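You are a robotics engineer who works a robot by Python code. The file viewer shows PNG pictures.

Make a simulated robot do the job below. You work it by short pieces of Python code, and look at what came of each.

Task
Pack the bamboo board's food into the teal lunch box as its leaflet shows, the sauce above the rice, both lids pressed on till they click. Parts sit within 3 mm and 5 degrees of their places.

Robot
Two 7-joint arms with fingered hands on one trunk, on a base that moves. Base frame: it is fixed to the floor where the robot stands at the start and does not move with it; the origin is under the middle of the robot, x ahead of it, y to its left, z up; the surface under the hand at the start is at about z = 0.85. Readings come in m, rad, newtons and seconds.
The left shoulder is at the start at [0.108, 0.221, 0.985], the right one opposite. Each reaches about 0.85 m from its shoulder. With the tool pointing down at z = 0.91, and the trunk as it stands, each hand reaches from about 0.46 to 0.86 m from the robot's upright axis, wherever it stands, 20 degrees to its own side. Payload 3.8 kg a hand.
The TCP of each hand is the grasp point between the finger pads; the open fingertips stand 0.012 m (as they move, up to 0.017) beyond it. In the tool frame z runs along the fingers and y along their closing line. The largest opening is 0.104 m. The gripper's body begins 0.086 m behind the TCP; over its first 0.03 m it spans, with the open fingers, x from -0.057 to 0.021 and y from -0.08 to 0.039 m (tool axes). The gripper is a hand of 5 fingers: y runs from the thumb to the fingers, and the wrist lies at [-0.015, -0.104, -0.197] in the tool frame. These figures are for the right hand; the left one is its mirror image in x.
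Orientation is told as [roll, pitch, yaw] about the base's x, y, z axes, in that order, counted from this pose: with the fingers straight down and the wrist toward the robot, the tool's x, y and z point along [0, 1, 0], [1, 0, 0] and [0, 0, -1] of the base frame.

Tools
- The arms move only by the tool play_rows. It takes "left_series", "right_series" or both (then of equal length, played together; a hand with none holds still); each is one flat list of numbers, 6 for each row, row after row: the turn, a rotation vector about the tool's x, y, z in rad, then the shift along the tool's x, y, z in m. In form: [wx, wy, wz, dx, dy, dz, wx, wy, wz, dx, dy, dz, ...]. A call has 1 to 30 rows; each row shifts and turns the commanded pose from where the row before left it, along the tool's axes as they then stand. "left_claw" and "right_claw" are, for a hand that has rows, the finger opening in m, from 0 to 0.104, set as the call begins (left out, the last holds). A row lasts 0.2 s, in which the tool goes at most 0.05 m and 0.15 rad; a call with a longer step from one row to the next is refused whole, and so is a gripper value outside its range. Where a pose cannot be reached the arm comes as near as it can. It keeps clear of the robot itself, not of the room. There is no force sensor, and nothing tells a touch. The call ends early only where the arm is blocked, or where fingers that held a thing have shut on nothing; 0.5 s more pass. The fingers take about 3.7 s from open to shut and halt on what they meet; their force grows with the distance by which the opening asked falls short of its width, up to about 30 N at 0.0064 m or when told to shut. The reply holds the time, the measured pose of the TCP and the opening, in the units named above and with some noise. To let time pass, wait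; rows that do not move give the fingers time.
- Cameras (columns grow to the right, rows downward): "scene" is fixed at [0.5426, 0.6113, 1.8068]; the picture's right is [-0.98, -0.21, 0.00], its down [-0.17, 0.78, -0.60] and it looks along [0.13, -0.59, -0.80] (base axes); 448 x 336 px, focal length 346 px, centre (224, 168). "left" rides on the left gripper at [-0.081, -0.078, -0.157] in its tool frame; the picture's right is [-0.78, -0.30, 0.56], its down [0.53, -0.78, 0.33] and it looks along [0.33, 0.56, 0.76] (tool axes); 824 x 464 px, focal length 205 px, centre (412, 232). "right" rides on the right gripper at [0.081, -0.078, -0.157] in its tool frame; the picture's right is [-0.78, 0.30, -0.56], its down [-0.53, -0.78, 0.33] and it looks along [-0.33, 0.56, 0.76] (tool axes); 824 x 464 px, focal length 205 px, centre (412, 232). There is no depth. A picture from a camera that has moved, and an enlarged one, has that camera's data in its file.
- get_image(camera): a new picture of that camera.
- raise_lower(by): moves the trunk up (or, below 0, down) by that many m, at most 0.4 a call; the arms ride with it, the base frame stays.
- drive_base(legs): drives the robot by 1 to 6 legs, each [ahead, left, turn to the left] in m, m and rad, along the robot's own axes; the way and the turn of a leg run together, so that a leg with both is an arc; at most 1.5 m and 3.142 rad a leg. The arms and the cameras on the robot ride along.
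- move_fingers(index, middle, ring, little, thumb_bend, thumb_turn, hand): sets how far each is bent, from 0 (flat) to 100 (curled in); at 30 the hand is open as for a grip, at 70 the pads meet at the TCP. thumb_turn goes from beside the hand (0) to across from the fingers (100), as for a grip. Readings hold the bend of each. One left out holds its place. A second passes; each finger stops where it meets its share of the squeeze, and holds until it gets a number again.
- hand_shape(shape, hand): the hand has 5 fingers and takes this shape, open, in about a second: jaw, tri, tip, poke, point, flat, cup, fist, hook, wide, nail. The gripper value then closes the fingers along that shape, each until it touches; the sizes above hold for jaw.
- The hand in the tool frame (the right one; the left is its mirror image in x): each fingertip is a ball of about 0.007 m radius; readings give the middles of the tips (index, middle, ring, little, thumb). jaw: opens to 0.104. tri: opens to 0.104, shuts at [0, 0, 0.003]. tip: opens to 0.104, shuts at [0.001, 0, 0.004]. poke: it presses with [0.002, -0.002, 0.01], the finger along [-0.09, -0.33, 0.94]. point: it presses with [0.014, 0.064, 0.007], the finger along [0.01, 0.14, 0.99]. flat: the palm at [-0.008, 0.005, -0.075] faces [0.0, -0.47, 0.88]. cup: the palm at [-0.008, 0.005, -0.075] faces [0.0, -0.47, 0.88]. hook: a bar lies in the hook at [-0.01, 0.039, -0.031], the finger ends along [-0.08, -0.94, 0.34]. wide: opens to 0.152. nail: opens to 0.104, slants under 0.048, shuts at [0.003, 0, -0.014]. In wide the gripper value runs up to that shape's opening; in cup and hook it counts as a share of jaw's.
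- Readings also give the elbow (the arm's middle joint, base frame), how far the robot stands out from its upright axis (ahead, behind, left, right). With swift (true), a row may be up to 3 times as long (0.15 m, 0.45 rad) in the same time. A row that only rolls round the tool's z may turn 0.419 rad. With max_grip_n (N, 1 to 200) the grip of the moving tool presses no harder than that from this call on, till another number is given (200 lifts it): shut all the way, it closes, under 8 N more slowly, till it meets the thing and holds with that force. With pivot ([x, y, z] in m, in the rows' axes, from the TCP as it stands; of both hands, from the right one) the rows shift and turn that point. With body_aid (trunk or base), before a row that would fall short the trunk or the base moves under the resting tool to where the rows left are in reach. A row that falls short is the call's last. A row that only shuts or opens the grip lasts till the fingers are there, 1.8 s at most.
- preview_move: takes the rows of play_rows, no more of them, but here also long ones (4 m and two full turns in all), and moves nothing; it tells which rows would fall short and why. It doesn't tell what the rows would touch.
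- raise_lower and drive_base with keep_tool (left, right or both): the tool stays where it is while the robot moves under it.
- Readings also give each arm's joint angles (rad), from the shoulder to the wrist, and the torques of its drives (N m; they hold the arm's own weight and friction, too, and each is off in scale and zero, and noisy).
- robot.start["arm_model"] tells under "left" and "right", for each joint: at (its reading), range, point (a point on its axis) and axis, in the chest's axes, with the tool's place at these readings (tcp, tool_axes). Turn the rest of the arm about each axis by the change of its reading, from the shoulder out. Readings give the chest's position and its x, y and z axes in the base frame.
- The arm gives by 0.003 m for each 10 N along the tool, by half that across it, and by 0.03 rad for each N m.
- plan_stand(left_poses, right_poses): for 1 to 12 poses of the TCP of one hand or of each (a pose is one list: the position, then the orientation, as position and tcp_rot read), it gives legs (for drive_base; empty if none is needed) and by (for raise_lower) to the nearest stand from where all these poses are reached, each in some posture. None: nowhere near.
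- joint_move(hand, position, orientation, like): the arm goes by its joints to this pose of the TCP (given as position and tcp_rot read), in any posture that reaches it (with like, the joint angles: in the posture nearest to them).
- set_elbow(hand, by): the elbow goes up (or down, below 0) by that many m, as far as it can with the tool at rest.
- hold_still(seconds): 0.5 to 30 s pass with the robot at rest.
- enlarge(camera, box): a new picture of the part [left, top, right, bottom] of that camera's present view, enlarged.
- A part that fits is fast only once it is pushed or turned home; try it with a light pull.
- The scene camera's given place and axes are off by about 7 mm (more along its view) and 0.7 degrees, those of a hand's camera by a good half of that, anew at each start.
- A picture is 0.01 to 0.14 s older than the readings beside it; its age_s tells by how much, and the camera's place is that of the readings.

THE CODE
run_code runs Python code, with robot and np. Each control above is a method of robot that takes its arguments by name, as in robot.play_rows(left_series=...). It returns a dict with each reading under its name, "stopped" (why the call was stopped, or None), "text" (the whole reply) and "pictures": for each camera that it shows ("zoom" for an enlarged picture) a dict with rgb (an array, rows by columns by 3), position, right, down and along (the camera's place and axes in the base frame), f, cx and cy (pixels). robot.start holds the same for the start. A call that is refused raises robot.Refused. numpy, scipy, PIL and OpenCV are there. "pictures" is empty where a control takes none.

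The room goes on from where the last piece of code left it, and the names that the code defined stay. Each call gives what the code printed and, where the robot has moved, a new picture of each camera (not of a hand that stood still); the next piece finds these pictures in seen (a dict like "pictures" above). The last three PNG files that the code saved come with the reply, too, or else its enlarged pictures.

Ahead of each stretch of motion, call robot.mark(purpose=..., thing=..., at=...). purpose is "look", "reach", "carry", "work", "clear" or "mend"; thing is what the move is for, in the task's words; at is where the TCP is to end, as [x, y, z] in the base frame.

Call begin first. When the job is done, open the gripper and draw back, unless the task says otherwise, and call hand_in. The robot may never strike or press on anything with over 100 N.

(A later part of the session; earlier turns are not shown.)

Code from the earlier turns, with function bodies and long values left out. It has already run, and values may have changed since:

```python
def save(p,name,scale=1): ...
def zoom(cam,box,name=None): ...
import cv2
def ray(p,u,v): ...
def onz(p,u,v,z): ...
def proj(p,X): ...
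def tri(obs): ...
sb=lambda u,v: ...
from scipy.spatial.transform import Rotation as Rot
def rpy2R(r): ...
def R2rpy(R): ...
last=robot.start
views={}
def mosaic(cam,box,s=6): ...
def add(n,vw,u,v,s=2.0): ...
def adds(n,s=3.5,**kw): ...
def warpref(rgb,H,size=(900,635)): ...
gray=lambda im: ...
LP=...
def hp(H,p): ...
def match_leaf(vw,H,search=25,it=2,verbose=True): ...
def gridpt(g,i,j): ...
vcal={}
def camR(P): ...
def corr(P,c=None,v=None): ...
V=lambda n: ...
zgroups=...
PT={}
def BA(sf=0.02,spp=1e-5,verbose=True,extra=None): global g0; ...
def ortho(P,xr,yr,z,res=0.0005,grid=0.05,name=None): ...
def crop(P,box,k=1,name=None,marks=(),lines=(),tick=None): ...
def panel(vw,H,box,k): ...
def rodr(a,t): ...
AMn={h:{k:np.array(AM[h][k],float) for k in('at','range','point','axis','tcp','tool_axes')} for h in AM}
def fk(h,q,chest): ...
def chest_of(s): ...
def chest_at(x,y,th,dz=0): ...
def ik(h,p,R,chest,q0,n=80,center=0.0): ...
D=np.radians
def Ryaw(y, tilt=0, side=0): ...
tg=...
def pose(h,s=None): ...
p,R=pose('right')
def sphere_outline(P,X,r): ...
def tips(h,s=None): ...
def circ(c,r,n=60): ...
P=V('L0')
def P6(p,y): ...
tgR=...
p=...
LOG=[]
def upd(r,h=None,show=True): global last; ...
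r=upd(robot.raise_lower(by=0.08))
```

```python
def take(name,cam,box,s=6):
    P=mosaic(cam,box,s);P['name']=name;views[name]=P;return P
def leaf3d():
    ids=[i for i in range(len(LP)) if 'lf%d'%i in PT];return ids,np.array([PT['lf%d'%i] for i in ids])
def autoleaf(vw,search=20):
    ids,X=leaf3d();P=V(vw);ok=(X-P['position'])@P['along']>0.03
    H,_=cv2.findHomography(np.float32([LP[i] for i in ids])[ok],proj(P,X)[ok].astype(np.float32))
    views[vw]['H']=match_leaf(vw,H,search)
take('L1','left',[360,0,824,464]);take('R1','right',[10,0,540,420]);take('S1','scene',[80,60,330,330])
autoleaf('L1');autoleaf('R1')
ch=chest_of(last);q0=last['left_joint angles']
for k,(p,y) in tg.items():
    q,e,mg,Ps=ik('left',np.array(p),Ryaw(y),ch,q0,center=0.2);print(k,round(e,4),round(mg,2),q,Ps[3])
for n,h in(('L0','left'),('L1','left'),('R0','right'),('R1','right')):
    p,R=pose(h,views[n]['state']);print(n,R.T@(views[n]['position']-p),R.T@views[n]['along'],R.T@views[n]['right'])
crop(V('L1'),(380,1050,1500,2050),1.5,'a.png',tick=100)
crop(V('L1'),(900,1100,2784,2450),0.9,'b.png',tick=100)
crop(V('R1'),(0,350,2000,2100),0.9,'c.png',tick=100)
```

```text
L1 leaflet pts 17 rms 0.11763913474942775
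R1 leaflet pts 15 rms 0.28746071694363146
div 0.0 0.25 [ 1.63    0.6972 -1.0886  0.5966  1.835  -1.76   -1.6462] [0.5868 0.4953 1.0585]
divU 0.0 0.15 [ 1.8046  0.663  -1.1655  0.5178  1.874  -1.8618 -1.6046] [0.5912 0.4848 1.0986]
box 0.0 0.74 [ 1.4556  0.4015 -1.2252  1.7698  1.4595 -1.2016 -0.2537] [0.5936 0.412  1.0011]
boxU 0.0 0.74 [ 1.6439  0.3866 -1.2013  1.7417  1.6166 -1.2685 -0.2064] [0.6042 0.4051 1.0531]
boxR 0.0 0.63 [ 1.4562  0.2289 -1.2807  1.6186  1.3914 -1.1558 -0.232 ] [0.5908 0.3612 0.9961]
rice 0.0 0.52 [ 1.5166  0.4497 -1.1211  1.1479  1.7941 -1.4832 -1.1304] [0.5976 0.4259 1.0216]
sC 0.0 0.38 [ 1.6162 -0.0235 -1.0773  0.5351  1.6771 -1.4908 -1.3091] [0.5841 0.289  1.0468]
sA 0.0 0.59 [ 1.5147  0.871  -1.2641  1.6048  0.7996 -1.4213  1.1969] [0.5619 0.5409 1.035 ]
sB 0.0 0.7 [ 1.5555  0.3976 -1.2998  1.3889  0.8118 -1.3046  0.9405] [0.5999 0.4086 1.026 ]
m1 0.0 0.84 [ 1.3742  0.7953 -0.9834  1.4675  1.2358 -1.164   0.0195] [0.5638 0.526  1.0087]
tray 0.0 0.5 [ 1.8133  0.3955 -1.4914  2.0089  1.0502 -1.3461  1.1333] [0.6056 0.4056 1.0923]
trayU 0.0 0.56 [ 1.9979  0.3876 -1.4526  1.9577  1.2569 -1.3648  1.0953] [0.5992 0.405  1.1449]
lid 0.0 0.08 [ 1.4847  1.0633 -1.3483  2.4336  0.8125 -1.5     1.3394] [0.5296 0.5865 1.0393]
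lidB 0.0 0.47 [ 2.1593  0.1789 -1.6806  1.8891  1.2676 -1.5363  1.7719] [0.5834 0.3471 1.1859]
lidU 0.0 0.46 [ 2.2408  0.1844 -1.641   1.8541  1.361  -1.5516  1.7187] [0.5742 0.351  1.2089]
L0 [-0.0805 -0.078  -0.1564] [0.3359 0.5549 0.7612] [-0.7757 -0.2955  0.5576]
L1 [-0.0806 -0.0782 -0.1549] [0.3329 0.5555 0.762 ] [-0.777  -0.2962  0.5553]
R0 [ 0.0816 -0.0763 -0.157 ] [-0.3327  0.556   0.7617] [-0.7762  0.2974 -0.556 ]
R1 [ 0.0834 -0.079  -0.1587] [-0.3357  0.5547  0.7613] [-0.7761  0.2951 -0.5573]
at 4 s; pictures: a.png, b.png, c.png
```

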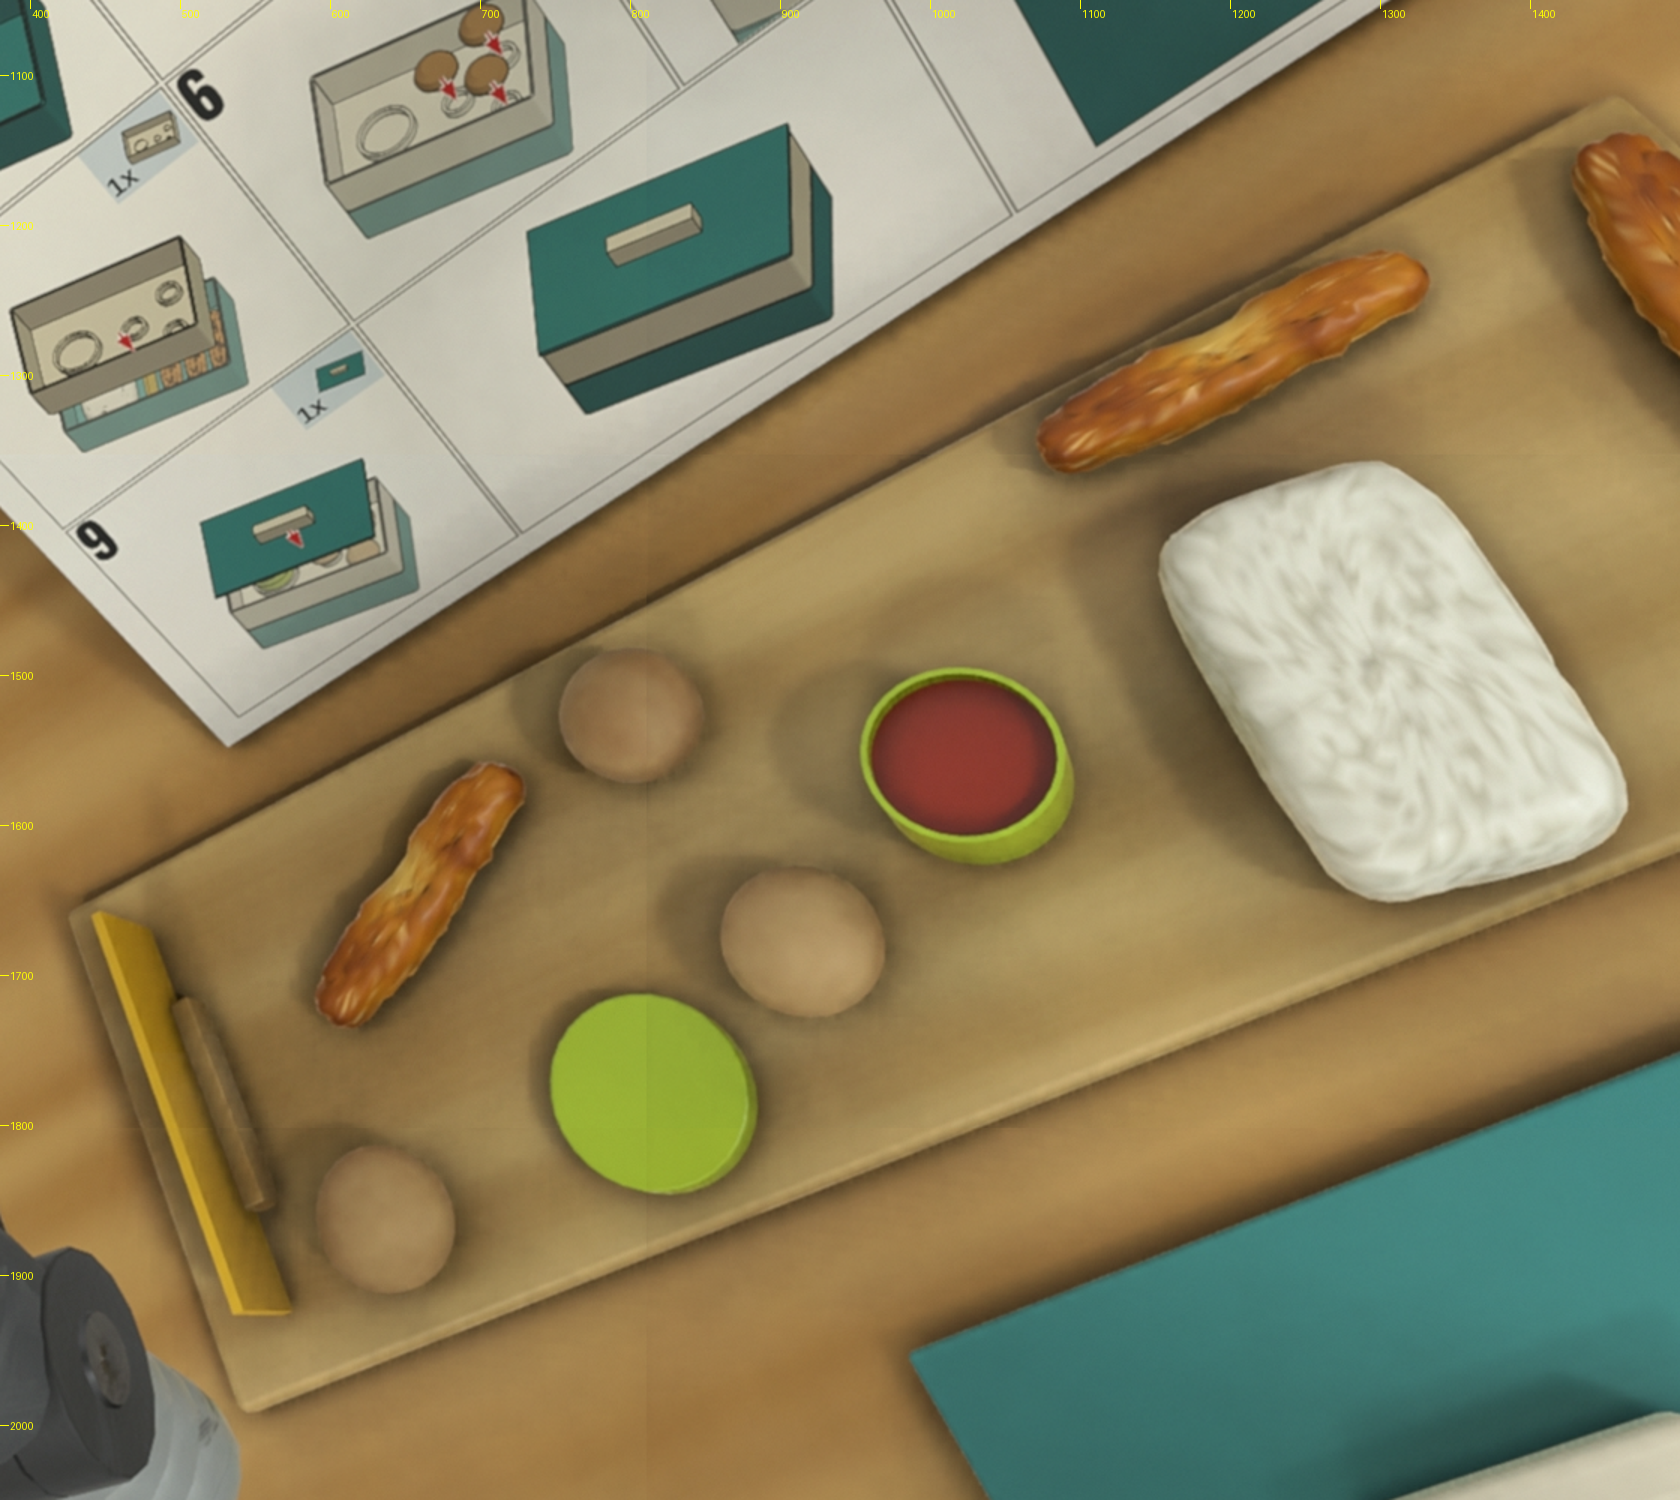

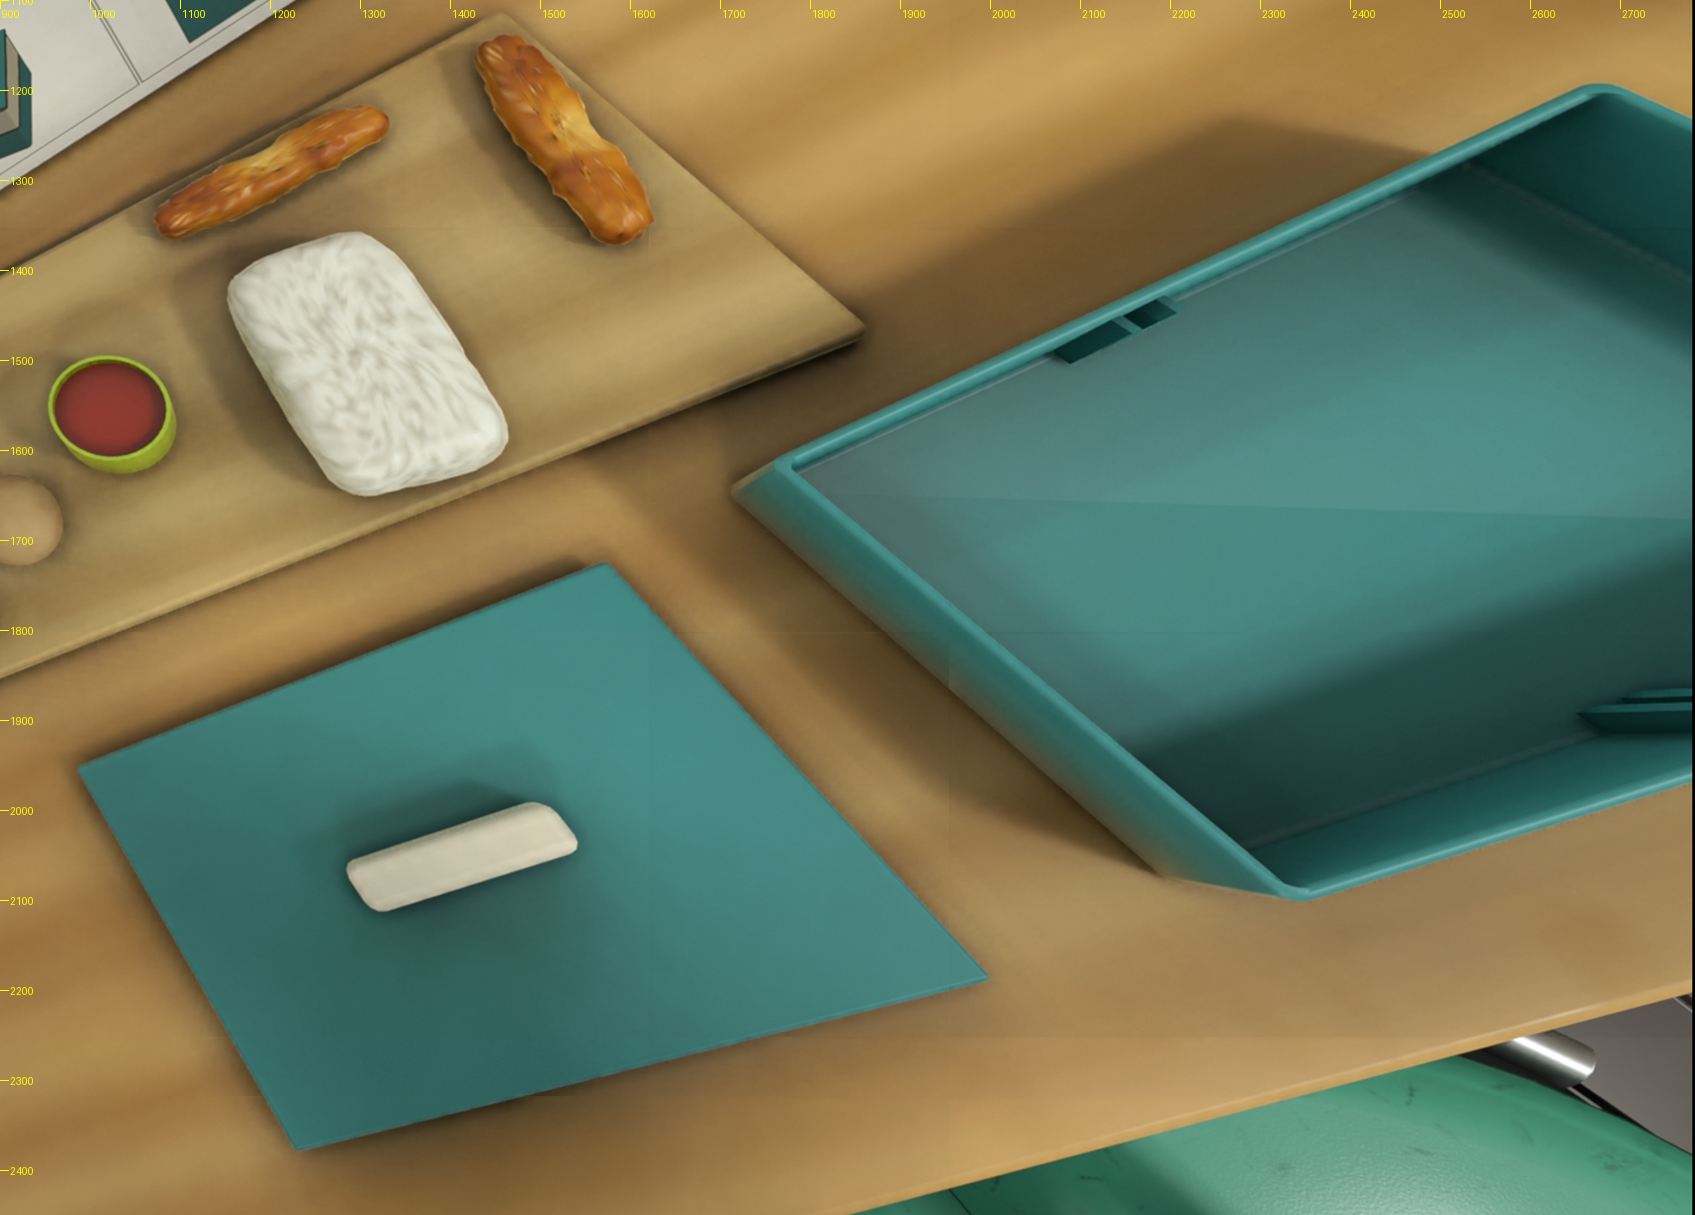

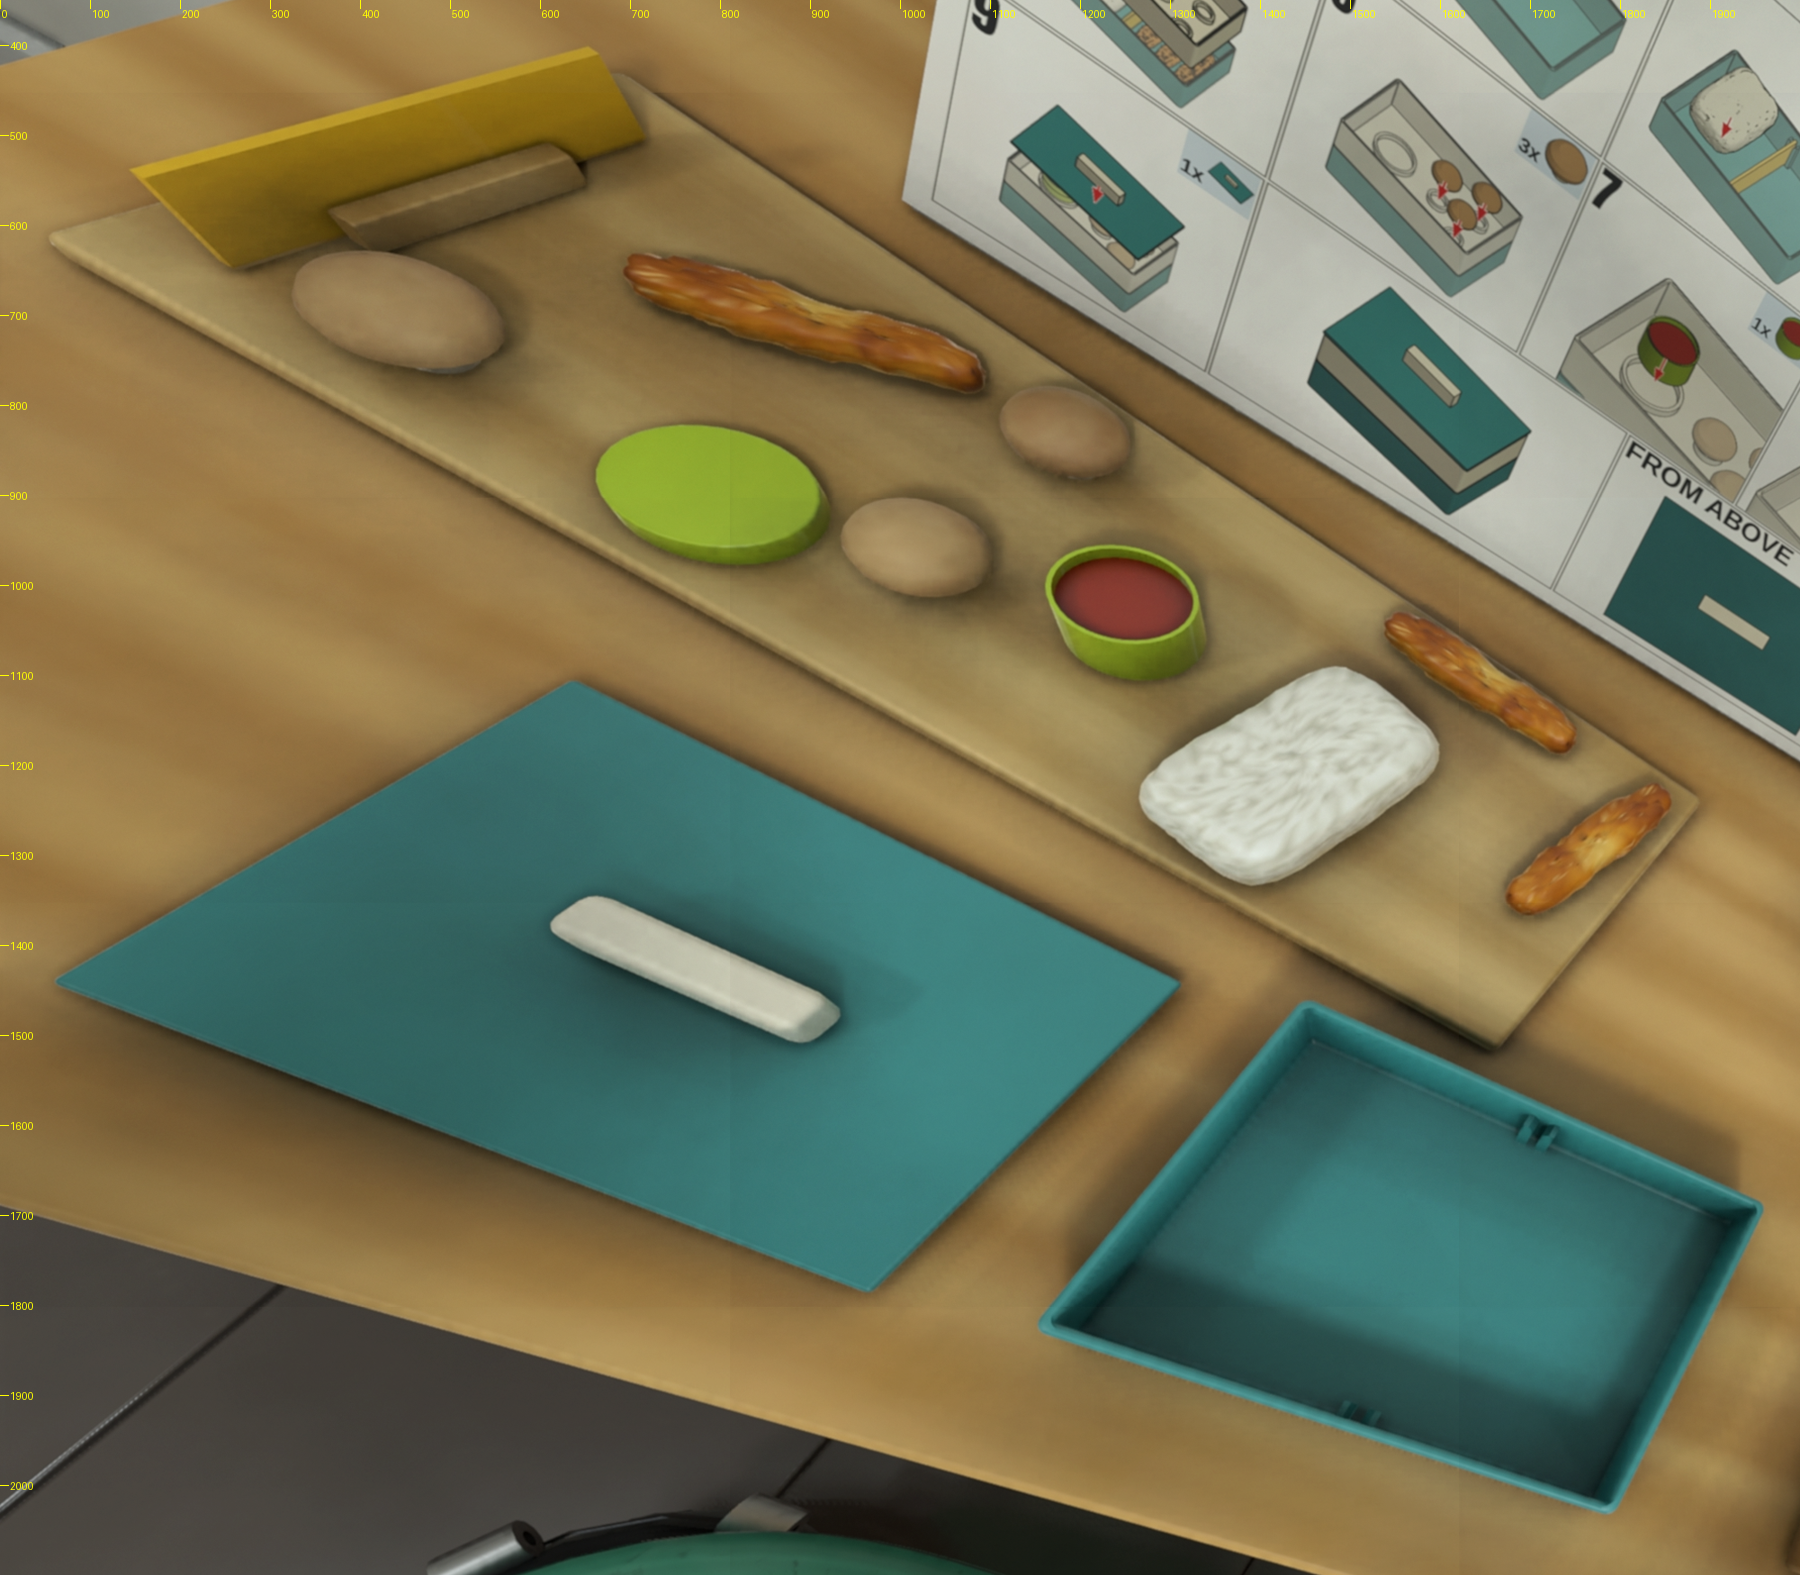

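```python
def addc(vw,off,k,s=2.0,**kw):
    for n,(u,v) in kw.items(): add(n,vw,off[0]+u/k,off[1]+v/k,s)
addc('S0',(0,0),1,1.5,dTF=(571,1710.5),dTN=(779.5,1837),dBN=(795,1854))
addc('L1',(380,1050),1.5,1.5,dTF=(97,913),dTN=(237,1311),dBN=(290,1309),dBF=(150,928),lidFL=(909,1353))
addc('L1',(380,1050),1.5,4,cup=(963,753),cuplid=(650,1089),lfBL=(228,746))
addc('L1',(900,1100),0.9,2.5,lidFR=(607,562),lidNR=(989,978),lidNL=(297,1151))
addc('R1',(0,350),0.9,2,dTF=(593,51),dTN=(137,174),dBN=(236,268),dBF=(646,138),lidFL=(572,680),lidFR=(1180,983),lidNR=(868,1291),lidNL=(53,981),boxFL=(1305,999),boxFR=(1765,1206),boxNR=(1612,1515),boxNL=(1035,1327))
MOUNT={'left':(np.array([-0.081,-0.078,-0.157]),camR({'right':[-0.7762,-0.2962,0.5565],'down':[0.5348,-0.777,0.332],'along':[0.3343,0.5553,0.7615]})),
'right':(np.array([0.081,-0.078,-0.157]),camR({'right':[-0.7762,0.2962,-0.5565],'down':[-0.5348,-0.777,0.332],'along':[-0.3343,0.5553,0.7615]}))}
def repose(P):
    h=P['cam']
    if h=='scene': return
    if 'given' not in P: P['given']=(np.array(P['position']),camR(P))
    s=P['state'];p,R=pose(h,s);mp,mR=MOUNT[h]
    Rg=P['given'][1]@mR.T
    pf,Rf,_,_=fk(h,s[h+'_joint angles'],chest_of(s))
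    P['chk']=(pf-p,Rot.from_matrix(Rf@R.T).as_rotvec(),P['given'][0]-(p+R@mp),Rot.from_matrix(Rg@R.T).as_rotvec())
    Ra=Rot.from_matrix([R,Rg]).mean([2,1]).as_matrix()
    P['tcp']=(p,Ra)
    P['position']=0.8*(p+Ra@mp)+0.2*P['given'][0];P['_R']=Ra@mR;P['right'],P['down'],P['along']=P['_R'].T
for n in views:
    repose(views[n])
    if 'chk' in views[n]: print(n,*views[n]['chk'])
def take(name,cam,box,s=6):
    P=mosaic(cam,box,s);P['name']=name;repose(P);views[name]=P;return P
zgroups+= [['dTF','dTN'],['dBF','dBN']]
sd=BA(1e-5)
for n in PT:
    if not n.startswith('lf'): print(n,PT[n],sd[n])
print(vcal)
```

```text
L0 [0.0002 0.0004 0.0003] [0.0011 0.0004 0.0008] [-0.      0.0005 -0.0006] [0.0014 0.0002 0.001 ]
R0 [0.0001 0.0003 0.    ] [-0.0001  0.0002 -0.0006] [ 0.0017  0.0006 -0.    ] [ 0.0008 -0.0002  0.0016]
L1 [-0.0031  0.0003  0.    ] [-0.0012 -0.0008 -0.0011] [-0.0001  0.0004 -0.0021] [-0.0016  0.0003 -0.0001]
R1 [-0.0027 -0.0002  0.0018] [-0.0021  0.0018 -0.0013] [-0.0004  0.0025  0.0017] [-0.0009  0.0004 -0.0015]
scene [ 0.0031  0.0166  0.0017  0.001  -0.0037 -0.0087 -0.     -0.      0.    ] 
   sd [0.0019 0.0025 0.0032 0.0036 0.0029 0.0047 0.     0.     0.    ]
left [ 0.0024 -0.0058  0.0019 -0.0018  0.0037 -0.0007  0.      0.      0.    ] 
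   sd [0.003  0.0021 0.0027 0.0028 0.0025 0.0027 0.     0.     0.    ]
right [-0.0014 -0.0024 -0.0047 -0.0023  0.0002  0.0053  0.      0.     -0.    ] 
   sd [0.0024 0.0026 0.0029 0.0023 0.0023 0.003  0.     0.     0.    ]
cost 24.19430917671262 n 448 grid [ 0.4448  0.0423 -0.2103  0.3086]
S0 rms 0.61 []
 floor 0 0 [0.1945 9.2241]
L0 rms 0.74 []
R0 rms 0.76 []
L1 rms 0.55 []
R1 rms 0.32 []
lidFR [0.6756 0.1143 0.8562] [0.0026 0.0027 0.0028]
lidNR [0.56   0.1454 0.8562] [0.0027 0.0027 0.0028]
lidNL [0.6069 0.3198 0.8563] [0.003  0.0031 0.0028]
lidFL [0.7229 0.2886 0.8563] [0.0029 0.003  0.0028]
boxFR [ 0.6342 -0.1039  0.8926] [0.0024 0.0024 0.0029]
boxNR [ 0.5176 -0.0793  0.8926] [0.0024 0.0024 0.0029]
boxFL [0.6714 0.0724 0.8927] [0.0025 0.0026 0.0029]
boxNL [0.5549 0.097  0.8925] [0.0026 0.0026 0.0029]
brdFR [ 0.823  -0.0315  0.8571] [0.003  0.0027 0.0035]
brdNR [0.6826 0.0107 0.8571] [0.0028 0.0028 0.0035]
brdNL [0.8084 0.4335 0.8571] [0.0036 0.0036 0.0035]
cup [0.8043 0.1804 0.8856] [0.0029 0.0029 0.0033]
cuplid [0.7986 0.2913 0.8667] [0.0031 0.0032 0.0032]
hole [ 0.6605 -0.2159  0.853 ] [0.0026 0.003  0.0038]
spin [ 0.8052 -0.1451  0.9915] [0.0027 0.0027 0.0033]
gold [ 0.4955 -0.3351  0.8634] [0.0028 0.0045 0.0064]
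bolt [ 0.6033 -0.3849  0.8571] [0.0033 0.0047 0.0061]
nutA [ 0.5436 -0.676   0.8614] [0.0035 0.0095 0.0076]
nutB [ 0.5276 -0.7507  0.8614] [0.0035 0.0105 0.0076]
cmTL [ 0.9767 -0.3461  1.2266] [0.0033 0.003  0.0033]
trNR [ 0.3986 -0.5897  0.8972] [0.0029 0.0097 0.0079]
trNL [ 0.4225 -0.4122  0.8972] [0.0027 0.0067 0.0079]
dTF [0.9275 0.3739 0.8912] [0.0031 0.0034 0.0029]
dTN [0.8184 0.4066 0.8911] [0.0031 0.0034 0.0029]
dBN [0.8185 0.4051 0.8587] [0.0031 0.0034 0.0029]
dBF [0.9274 0.3726 0.8587] [0.0032 0.0034 0.003 ]
{'S0': array([ 0.,  0.,  0.,  0., -0., -0.]), 'L0': array([-0.0001,  0.0006,  0.0001,  0.0001,  0.0001, -0.0002]), 'R0': array([-0.0006, -0.0009,  0.0001, -0.0003,  0.0001,  0.0002]), 'L1': array([ 0.0001, -0.0008, -0.    , -0.0002,  0.    ,  0.0002]), 'R1': array([ 0.0005,  0.0008, -0.0002,  0.0002, -0.0001, -0.0001]), 'S1': array([-0., -0.,  0., -0.,  0., -0.])}
at 4 s; pictures: none, as the robot has not moved
```

```python
from scipy.spatial.transform import Slerp
from scipy.ndimage import gaussian_filter1d
def rows_from(p,R,poses):
    out=[]
    for pn,Rn in poses:
        out.append(np.r_[Rot.from_matrix(R.T@Rn).as_rotvec(),R.T@(pn-p)]);p,R=pn,Rn
    return np.array(out)
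def path(p0,R0_,wps,v=0.04,w=0.13,blend=0.015,nmin=2):
    # wps: list of (p,R[,v]); returns poses, one per row, eased and with rounded corners
    Ps=[np.array(p0,float)];Qs=[Rot.from_matrix(R0_).as_quat()];Vs=[]
    pa,Ra=np.array(p0,float),R0_
    for wp in wps:
        pb,Rb=np.array(wp[0],float),wp[1];vv=wp[2] if len(wp)>2 else v
        ang=Rot.from_matrix(Ra.T@Rb).magnitude();n=max(2,int(max(np.linalg.norm(pb-pa),ang*0.15)/0.0005))
        t=np.arange(1,n+1)/n;q=Slerp([0,1],Rot.from_matrix([Ra,Rb]))(t).as_quat()
        for a,b in zip(t,q):
            Ps.append(pa+a*(pb-pa));Qs.append(b if b@Qs[-1]>0 else -b);Vs.append(vv)
        pa,Ra=pb,Rb
    A=np.c_[np.array(Ps),np.array(Qs)];Vs=np.array(Vs)
    if len(wps)>1 and blend>0:
        sg=min(blend/0.0005/2,(len(A)-1)/4.5);k=int(4*sg+1)
        E=np.vstack([2*A[0]-A[k:0:-1],A,2*A[-1]-A[-2:-k-2:-1]]);A=gaussian_filter1d(E,sg,axis=0)[k:-k]
    Rr=Rot.from_quat(A[:,3:]);dp=np.linalg.norm(np.diff(A[:,:3],axis=0),axis=1);da=(Rr[:-1].inv()*Rr[1:]).magnitude()
    ds=np.maximum(np.maximum(dp,da*0.3),1e-7);vm=ds/np.maximum(np.maximum(dp/Vs,da/w),1e-7)
    acc=0.016;vm[0]=min(vm[0],0.004);vm[-1]=min(vm[-1],0.003)
    for i in range(1,len(vm)): vm[i]=min(vm[i],np.sqrt(vm[i-1]**2+2*acc*ds[i]))
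    for i in range(len(vm)-2,-1,-1): vm[i]=min(vm[i],np.sqrt(vm[i+1]**2+2*0.7*acc*ds[i]))
    T=np.r_[0,np.cumsum(ds/vm)];n=max(nmin,int(np.ceil(T[-1])));tt=T[-1]*np.arange(1,n+1)/n
    B=np.stack([np.interp(tt,T,A[:,j]) for j in range(7)],1)
    return [(b[:3],Rot.from_quat(b[3:]).as_matrix()) for b in B]
CMD={}
def sync(h): CMD[h]=pose(h)
sync('left');sync('right')
def go(h,wps,claw=None,preview=False,grip=None,show=True,**kw):
    p,R=CMD[h];poses=path(p,R,wps,**kw);rows=rows_from(p,R,poses)
    if preview:
        if len(rows)>30: rows=rows_from(p,R,poses[::-1][::2][::-1])
        print(len(poses),'rows;',robot.preview_move(**{h+'_series':rows.ravel().tolist()})['text']);return
    for i in range(0,len(rows),30):
        a={h+'_series':rows[i:i+30].ravel().tolist()}
        if claw is not None and i==0: a[h+'_claw']=claw
        if grip is not None: a['max_grip_n']=grip
        r=upd(robot.play_rows(**a),h,show)
        if r['stopped']: print(r['text']);sync(h);return r
    CMD[h]=poses[-1]
    pm,Rm=pose(h)
    if show: print('  rows',len(rows),'err mm',((pm-CMD[h][0])*1000).round(1),'deg',np.degrees(Rot.from_matrix(Rm@CMD[h][1].T).as_rotvec()).round(2),'tq',last[h+'_joint torques'])
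    return r
def rel(h,d,v=0.01,**kw): return go(h,[(CMD[h][0]+np.array(d),CMD[h][1])],v=v,**kw)
def claw(h,w,grip=None,n=1):
    a={h+'_series':[0.0]*6*n,h+'_claw':w}
    if grip is not None: a['max_grip_n']=grip
    r=upd(robot.play_rows(**a),h);print('  tips',r[h+'_fingertips']);return r
robot.mark(purpose='reach',thing='divider',at=[0.873,0.390,0.885])
r=upd(robot.hand_shape(shape='tri',hand='left'),'left');print(r['left_fingertips']);sync('left')
Rd=Ryaw(-106.7)
go('left',[((0.86,0.385,0.99),Ryaw(-100)),((0.872,0.390,0.925),Rd)],preview=True,blend=0.04)
```

```text
left [0.7829 0.2817 1.2182] [ -0.11   0.23 -14.55] w 0.102 bend [31.0, 30.0, 92.0, 92.0, 30.0, 97.0] t 5.2
[[-0.0083, 0.0578, 0.0034], [0.0092, 0.0592, 0.0047], [0.0248, -0.0085, -0.0497], [0.0369, -0.0097, -0.0557], [0.0005, -0.0582, 0.0023]]
16 rows; every row is in reach
left fingertips at the last pose, as now bent (base frame): [[0.849, 0.337, 0.923], [0.865, 0.331, 0.922], [0.9, 0.391, 0.976], [0.912, 0.389, 0.983], [0.891, 0.447, 0.925]]
at 5 s; pictures: scene
```

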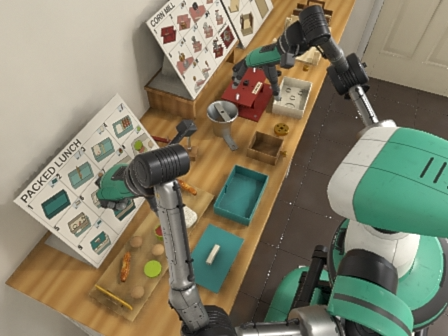

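```python
go('left',[((0.86,0.385,0.99),Ryaw(-100)),((0.871,0.389,0.918),Rd)],claw=0.03,blend=0.04)
print(last['text'])
for s in LOG:
    for h in('left','right'):
        p,R=pose(h,s);pf,Rf,_,_=fk(h,s[h+'_joint angles'],chest_of(s));print(h,p,pf,Rot.from_matrix(Rf@R.T).as_rotvec(),s['chest position'])
```

```text
left [0.8716 0.3901 0.9184] [   0.06   -0.11 -106.97] w 0.0294 bend [58.0, 58.0, 95.0, 96.0, 59.0, 100.0] t 9.0
  rows 16 err mm [0.6 1.1 0.4] deg [-0.13 -0.02 -0.27] tq [16.02, 1.1, 4.4, 4.35, 0.83, -0.01, -0.01]
clock: 9.0
left_position: [0.8716, 0.3901, 0.9184]
left_tcp_rot: [0.001, -0.002, -1.867]
left_gripper_width: 0.0294
left_shape: tri
left_bend: [58.0, 58.0, 95.0, 96.0, 59.0, 100.0]
left_fingertips: [[-0.0094, 0.0216, 0.0039], [0.008, 0.0221, 0.0044], [0.0243, -0.0073, -0.0546], [0.036, -0.0079, -0.0624], [-0.0004, -0.0234, 0.0032]]
left_joint angles: [1.613, 0.644, -0.799, 0.593, 1.593, -1.885, -1.609]
left_joint torques: [16.02, 1.1, 4.4, 4.35, 0.83, -0.01, -0.01]
left_elbow: [0.5903, 0.4864, 1.0578]
right_position: [0.5916, -0.0909, 1.2287]
right_tcp_rot: [0.004, -0.002, -0.254]
right_gripper_width: 0.1037
right_shape: jaw
right_bend: [30.0, 30.0, 30.0, 30.0, 30.0, 97.0]
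right_fingertips: [[0.0055, 0.0579, 0.0029], [-0.0109, 0.059, 0.0032], [-0.0277, 0.0585, 0.0002], [-0.0427, 0.0569, -0.0189], [-0.0005, -0.0581, 0.0027]]
right_joint angles: [2.208, 0.77, -0.988, 1.73, -1.677, 2.009, -2.253]
right_joint torques: [11.4, -1.87, 5.05, -2.18, -0.57, -0.43, 0.0]
right_elbow: [0.3505, -0.2631, 1.1874]
left joints allow a turn about the tool's z of: [0.0, -4.014]
trunk travel left (down, up): [-0.167, 0.289]
robot x, y, heading: [0.1904, 0.1995, -0.254]
stands out: [0.675, 0.359, 0.513, 0.485]
chest position: [0.2189, 0.1902, 1.0916]
chest axes: [[0.9443, -0.2472, -0.2171], [0.2532, 0.9674, -0.0001], [0.2101, -0.0549, 0.9761]]
left [0.7835 0.2821 1.138 ] [0.7832 0.2827 1.1392] [-0.0009  0.0002  0.0019] [0.2575, 0.1811, 0.9978]
right [ 0.5926 -0.092   1.1477] [ 0.5918 -0.0915  1.1474] [-0.0013  0.0035 -0.0022] [0.2575, 0.1811, 0.9978]
left [0.785  0.2818 1.2182] [0.7819 0.2821 1.2182] [-0.0012 -0.0008 -0.0011] [0.2191, 0.19, 1.0917]
right [ 0.5938 -0.0925  1.2252] [ 0.5911 -0.0927  1.227 ] [-0.0021  0.0018 -0.0013] [0.2191, 0.19, 1.0917]
left [0.7829 0.2817 1.2182] [0.781  0.2826 1.2206] [-0.0012 -0.0025 -0.0007] [0.2188, 0.1901, 1.0917]
right [ 0.5916 -0.091   1.2284] [ 0.59   -0.0917  1.2288] [-0.002   0.0003 -0.0014] [0.2188, 0.1901, 1.0917]
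left [0.8716 0.3901 0.9184] [0.87   0.3895 0.9197] [0.001  0.0002 0.0007] [0.2189, 0.1902, 1.0916]
right [ 0.5916 -0.0909  1.2287] [ 0.5896 -0.0916  1.2294] [-0.0029  0.0013 -0.002 ] [0.2189, 0.1902, 1.0916]
at 9 s; pictures: scene, left
```

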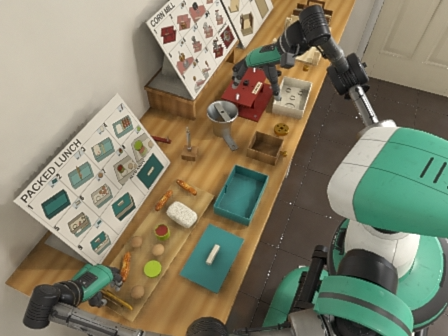

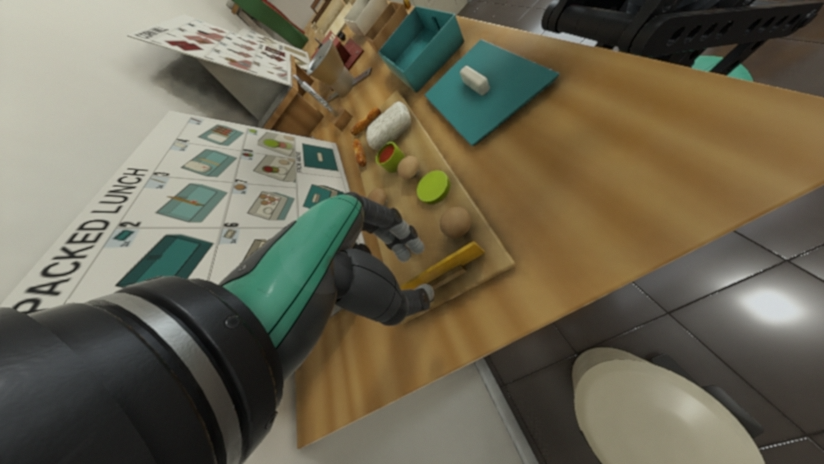

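```python
take('L2','left',[90,0,570,330]);take('R2','right',[0,0,420,340]);take('S2','scene',[20,240,170,336])
autoleaf('L2');autoleaf('R2')
P=V('L2');crop(P,(1500,1000,2650,1980),1.5,'a.png',tick=100,marks=[PT[n] for n in('dTN','dBN','dTF')],lines=[sphere_outline(P,X,0.007) for X in tips('left')[[0,1,4]]])
crop(P,(1500,0,2880,1250),1.2,'b.png',tick=100,marks=[PT[n] for n in PT if n[:3] in('lid','box','cup')])
P=V('R2');crop(P,(0,0,1100,900),1.5,'c.png',tick=100,marks=[PT[n] for n in('dTN','dBN','dTF')],lines=[sphere_outline(P,X,0.007) for X in tips('left')[[0,1,4]]])
```

```text
L2 leaflet pts 11 rms 0.20399086387575824
R2 leaflet pts 15 rms 0.13596026085207435
at 9 s; pictures: a.png, b.png, c.png
```

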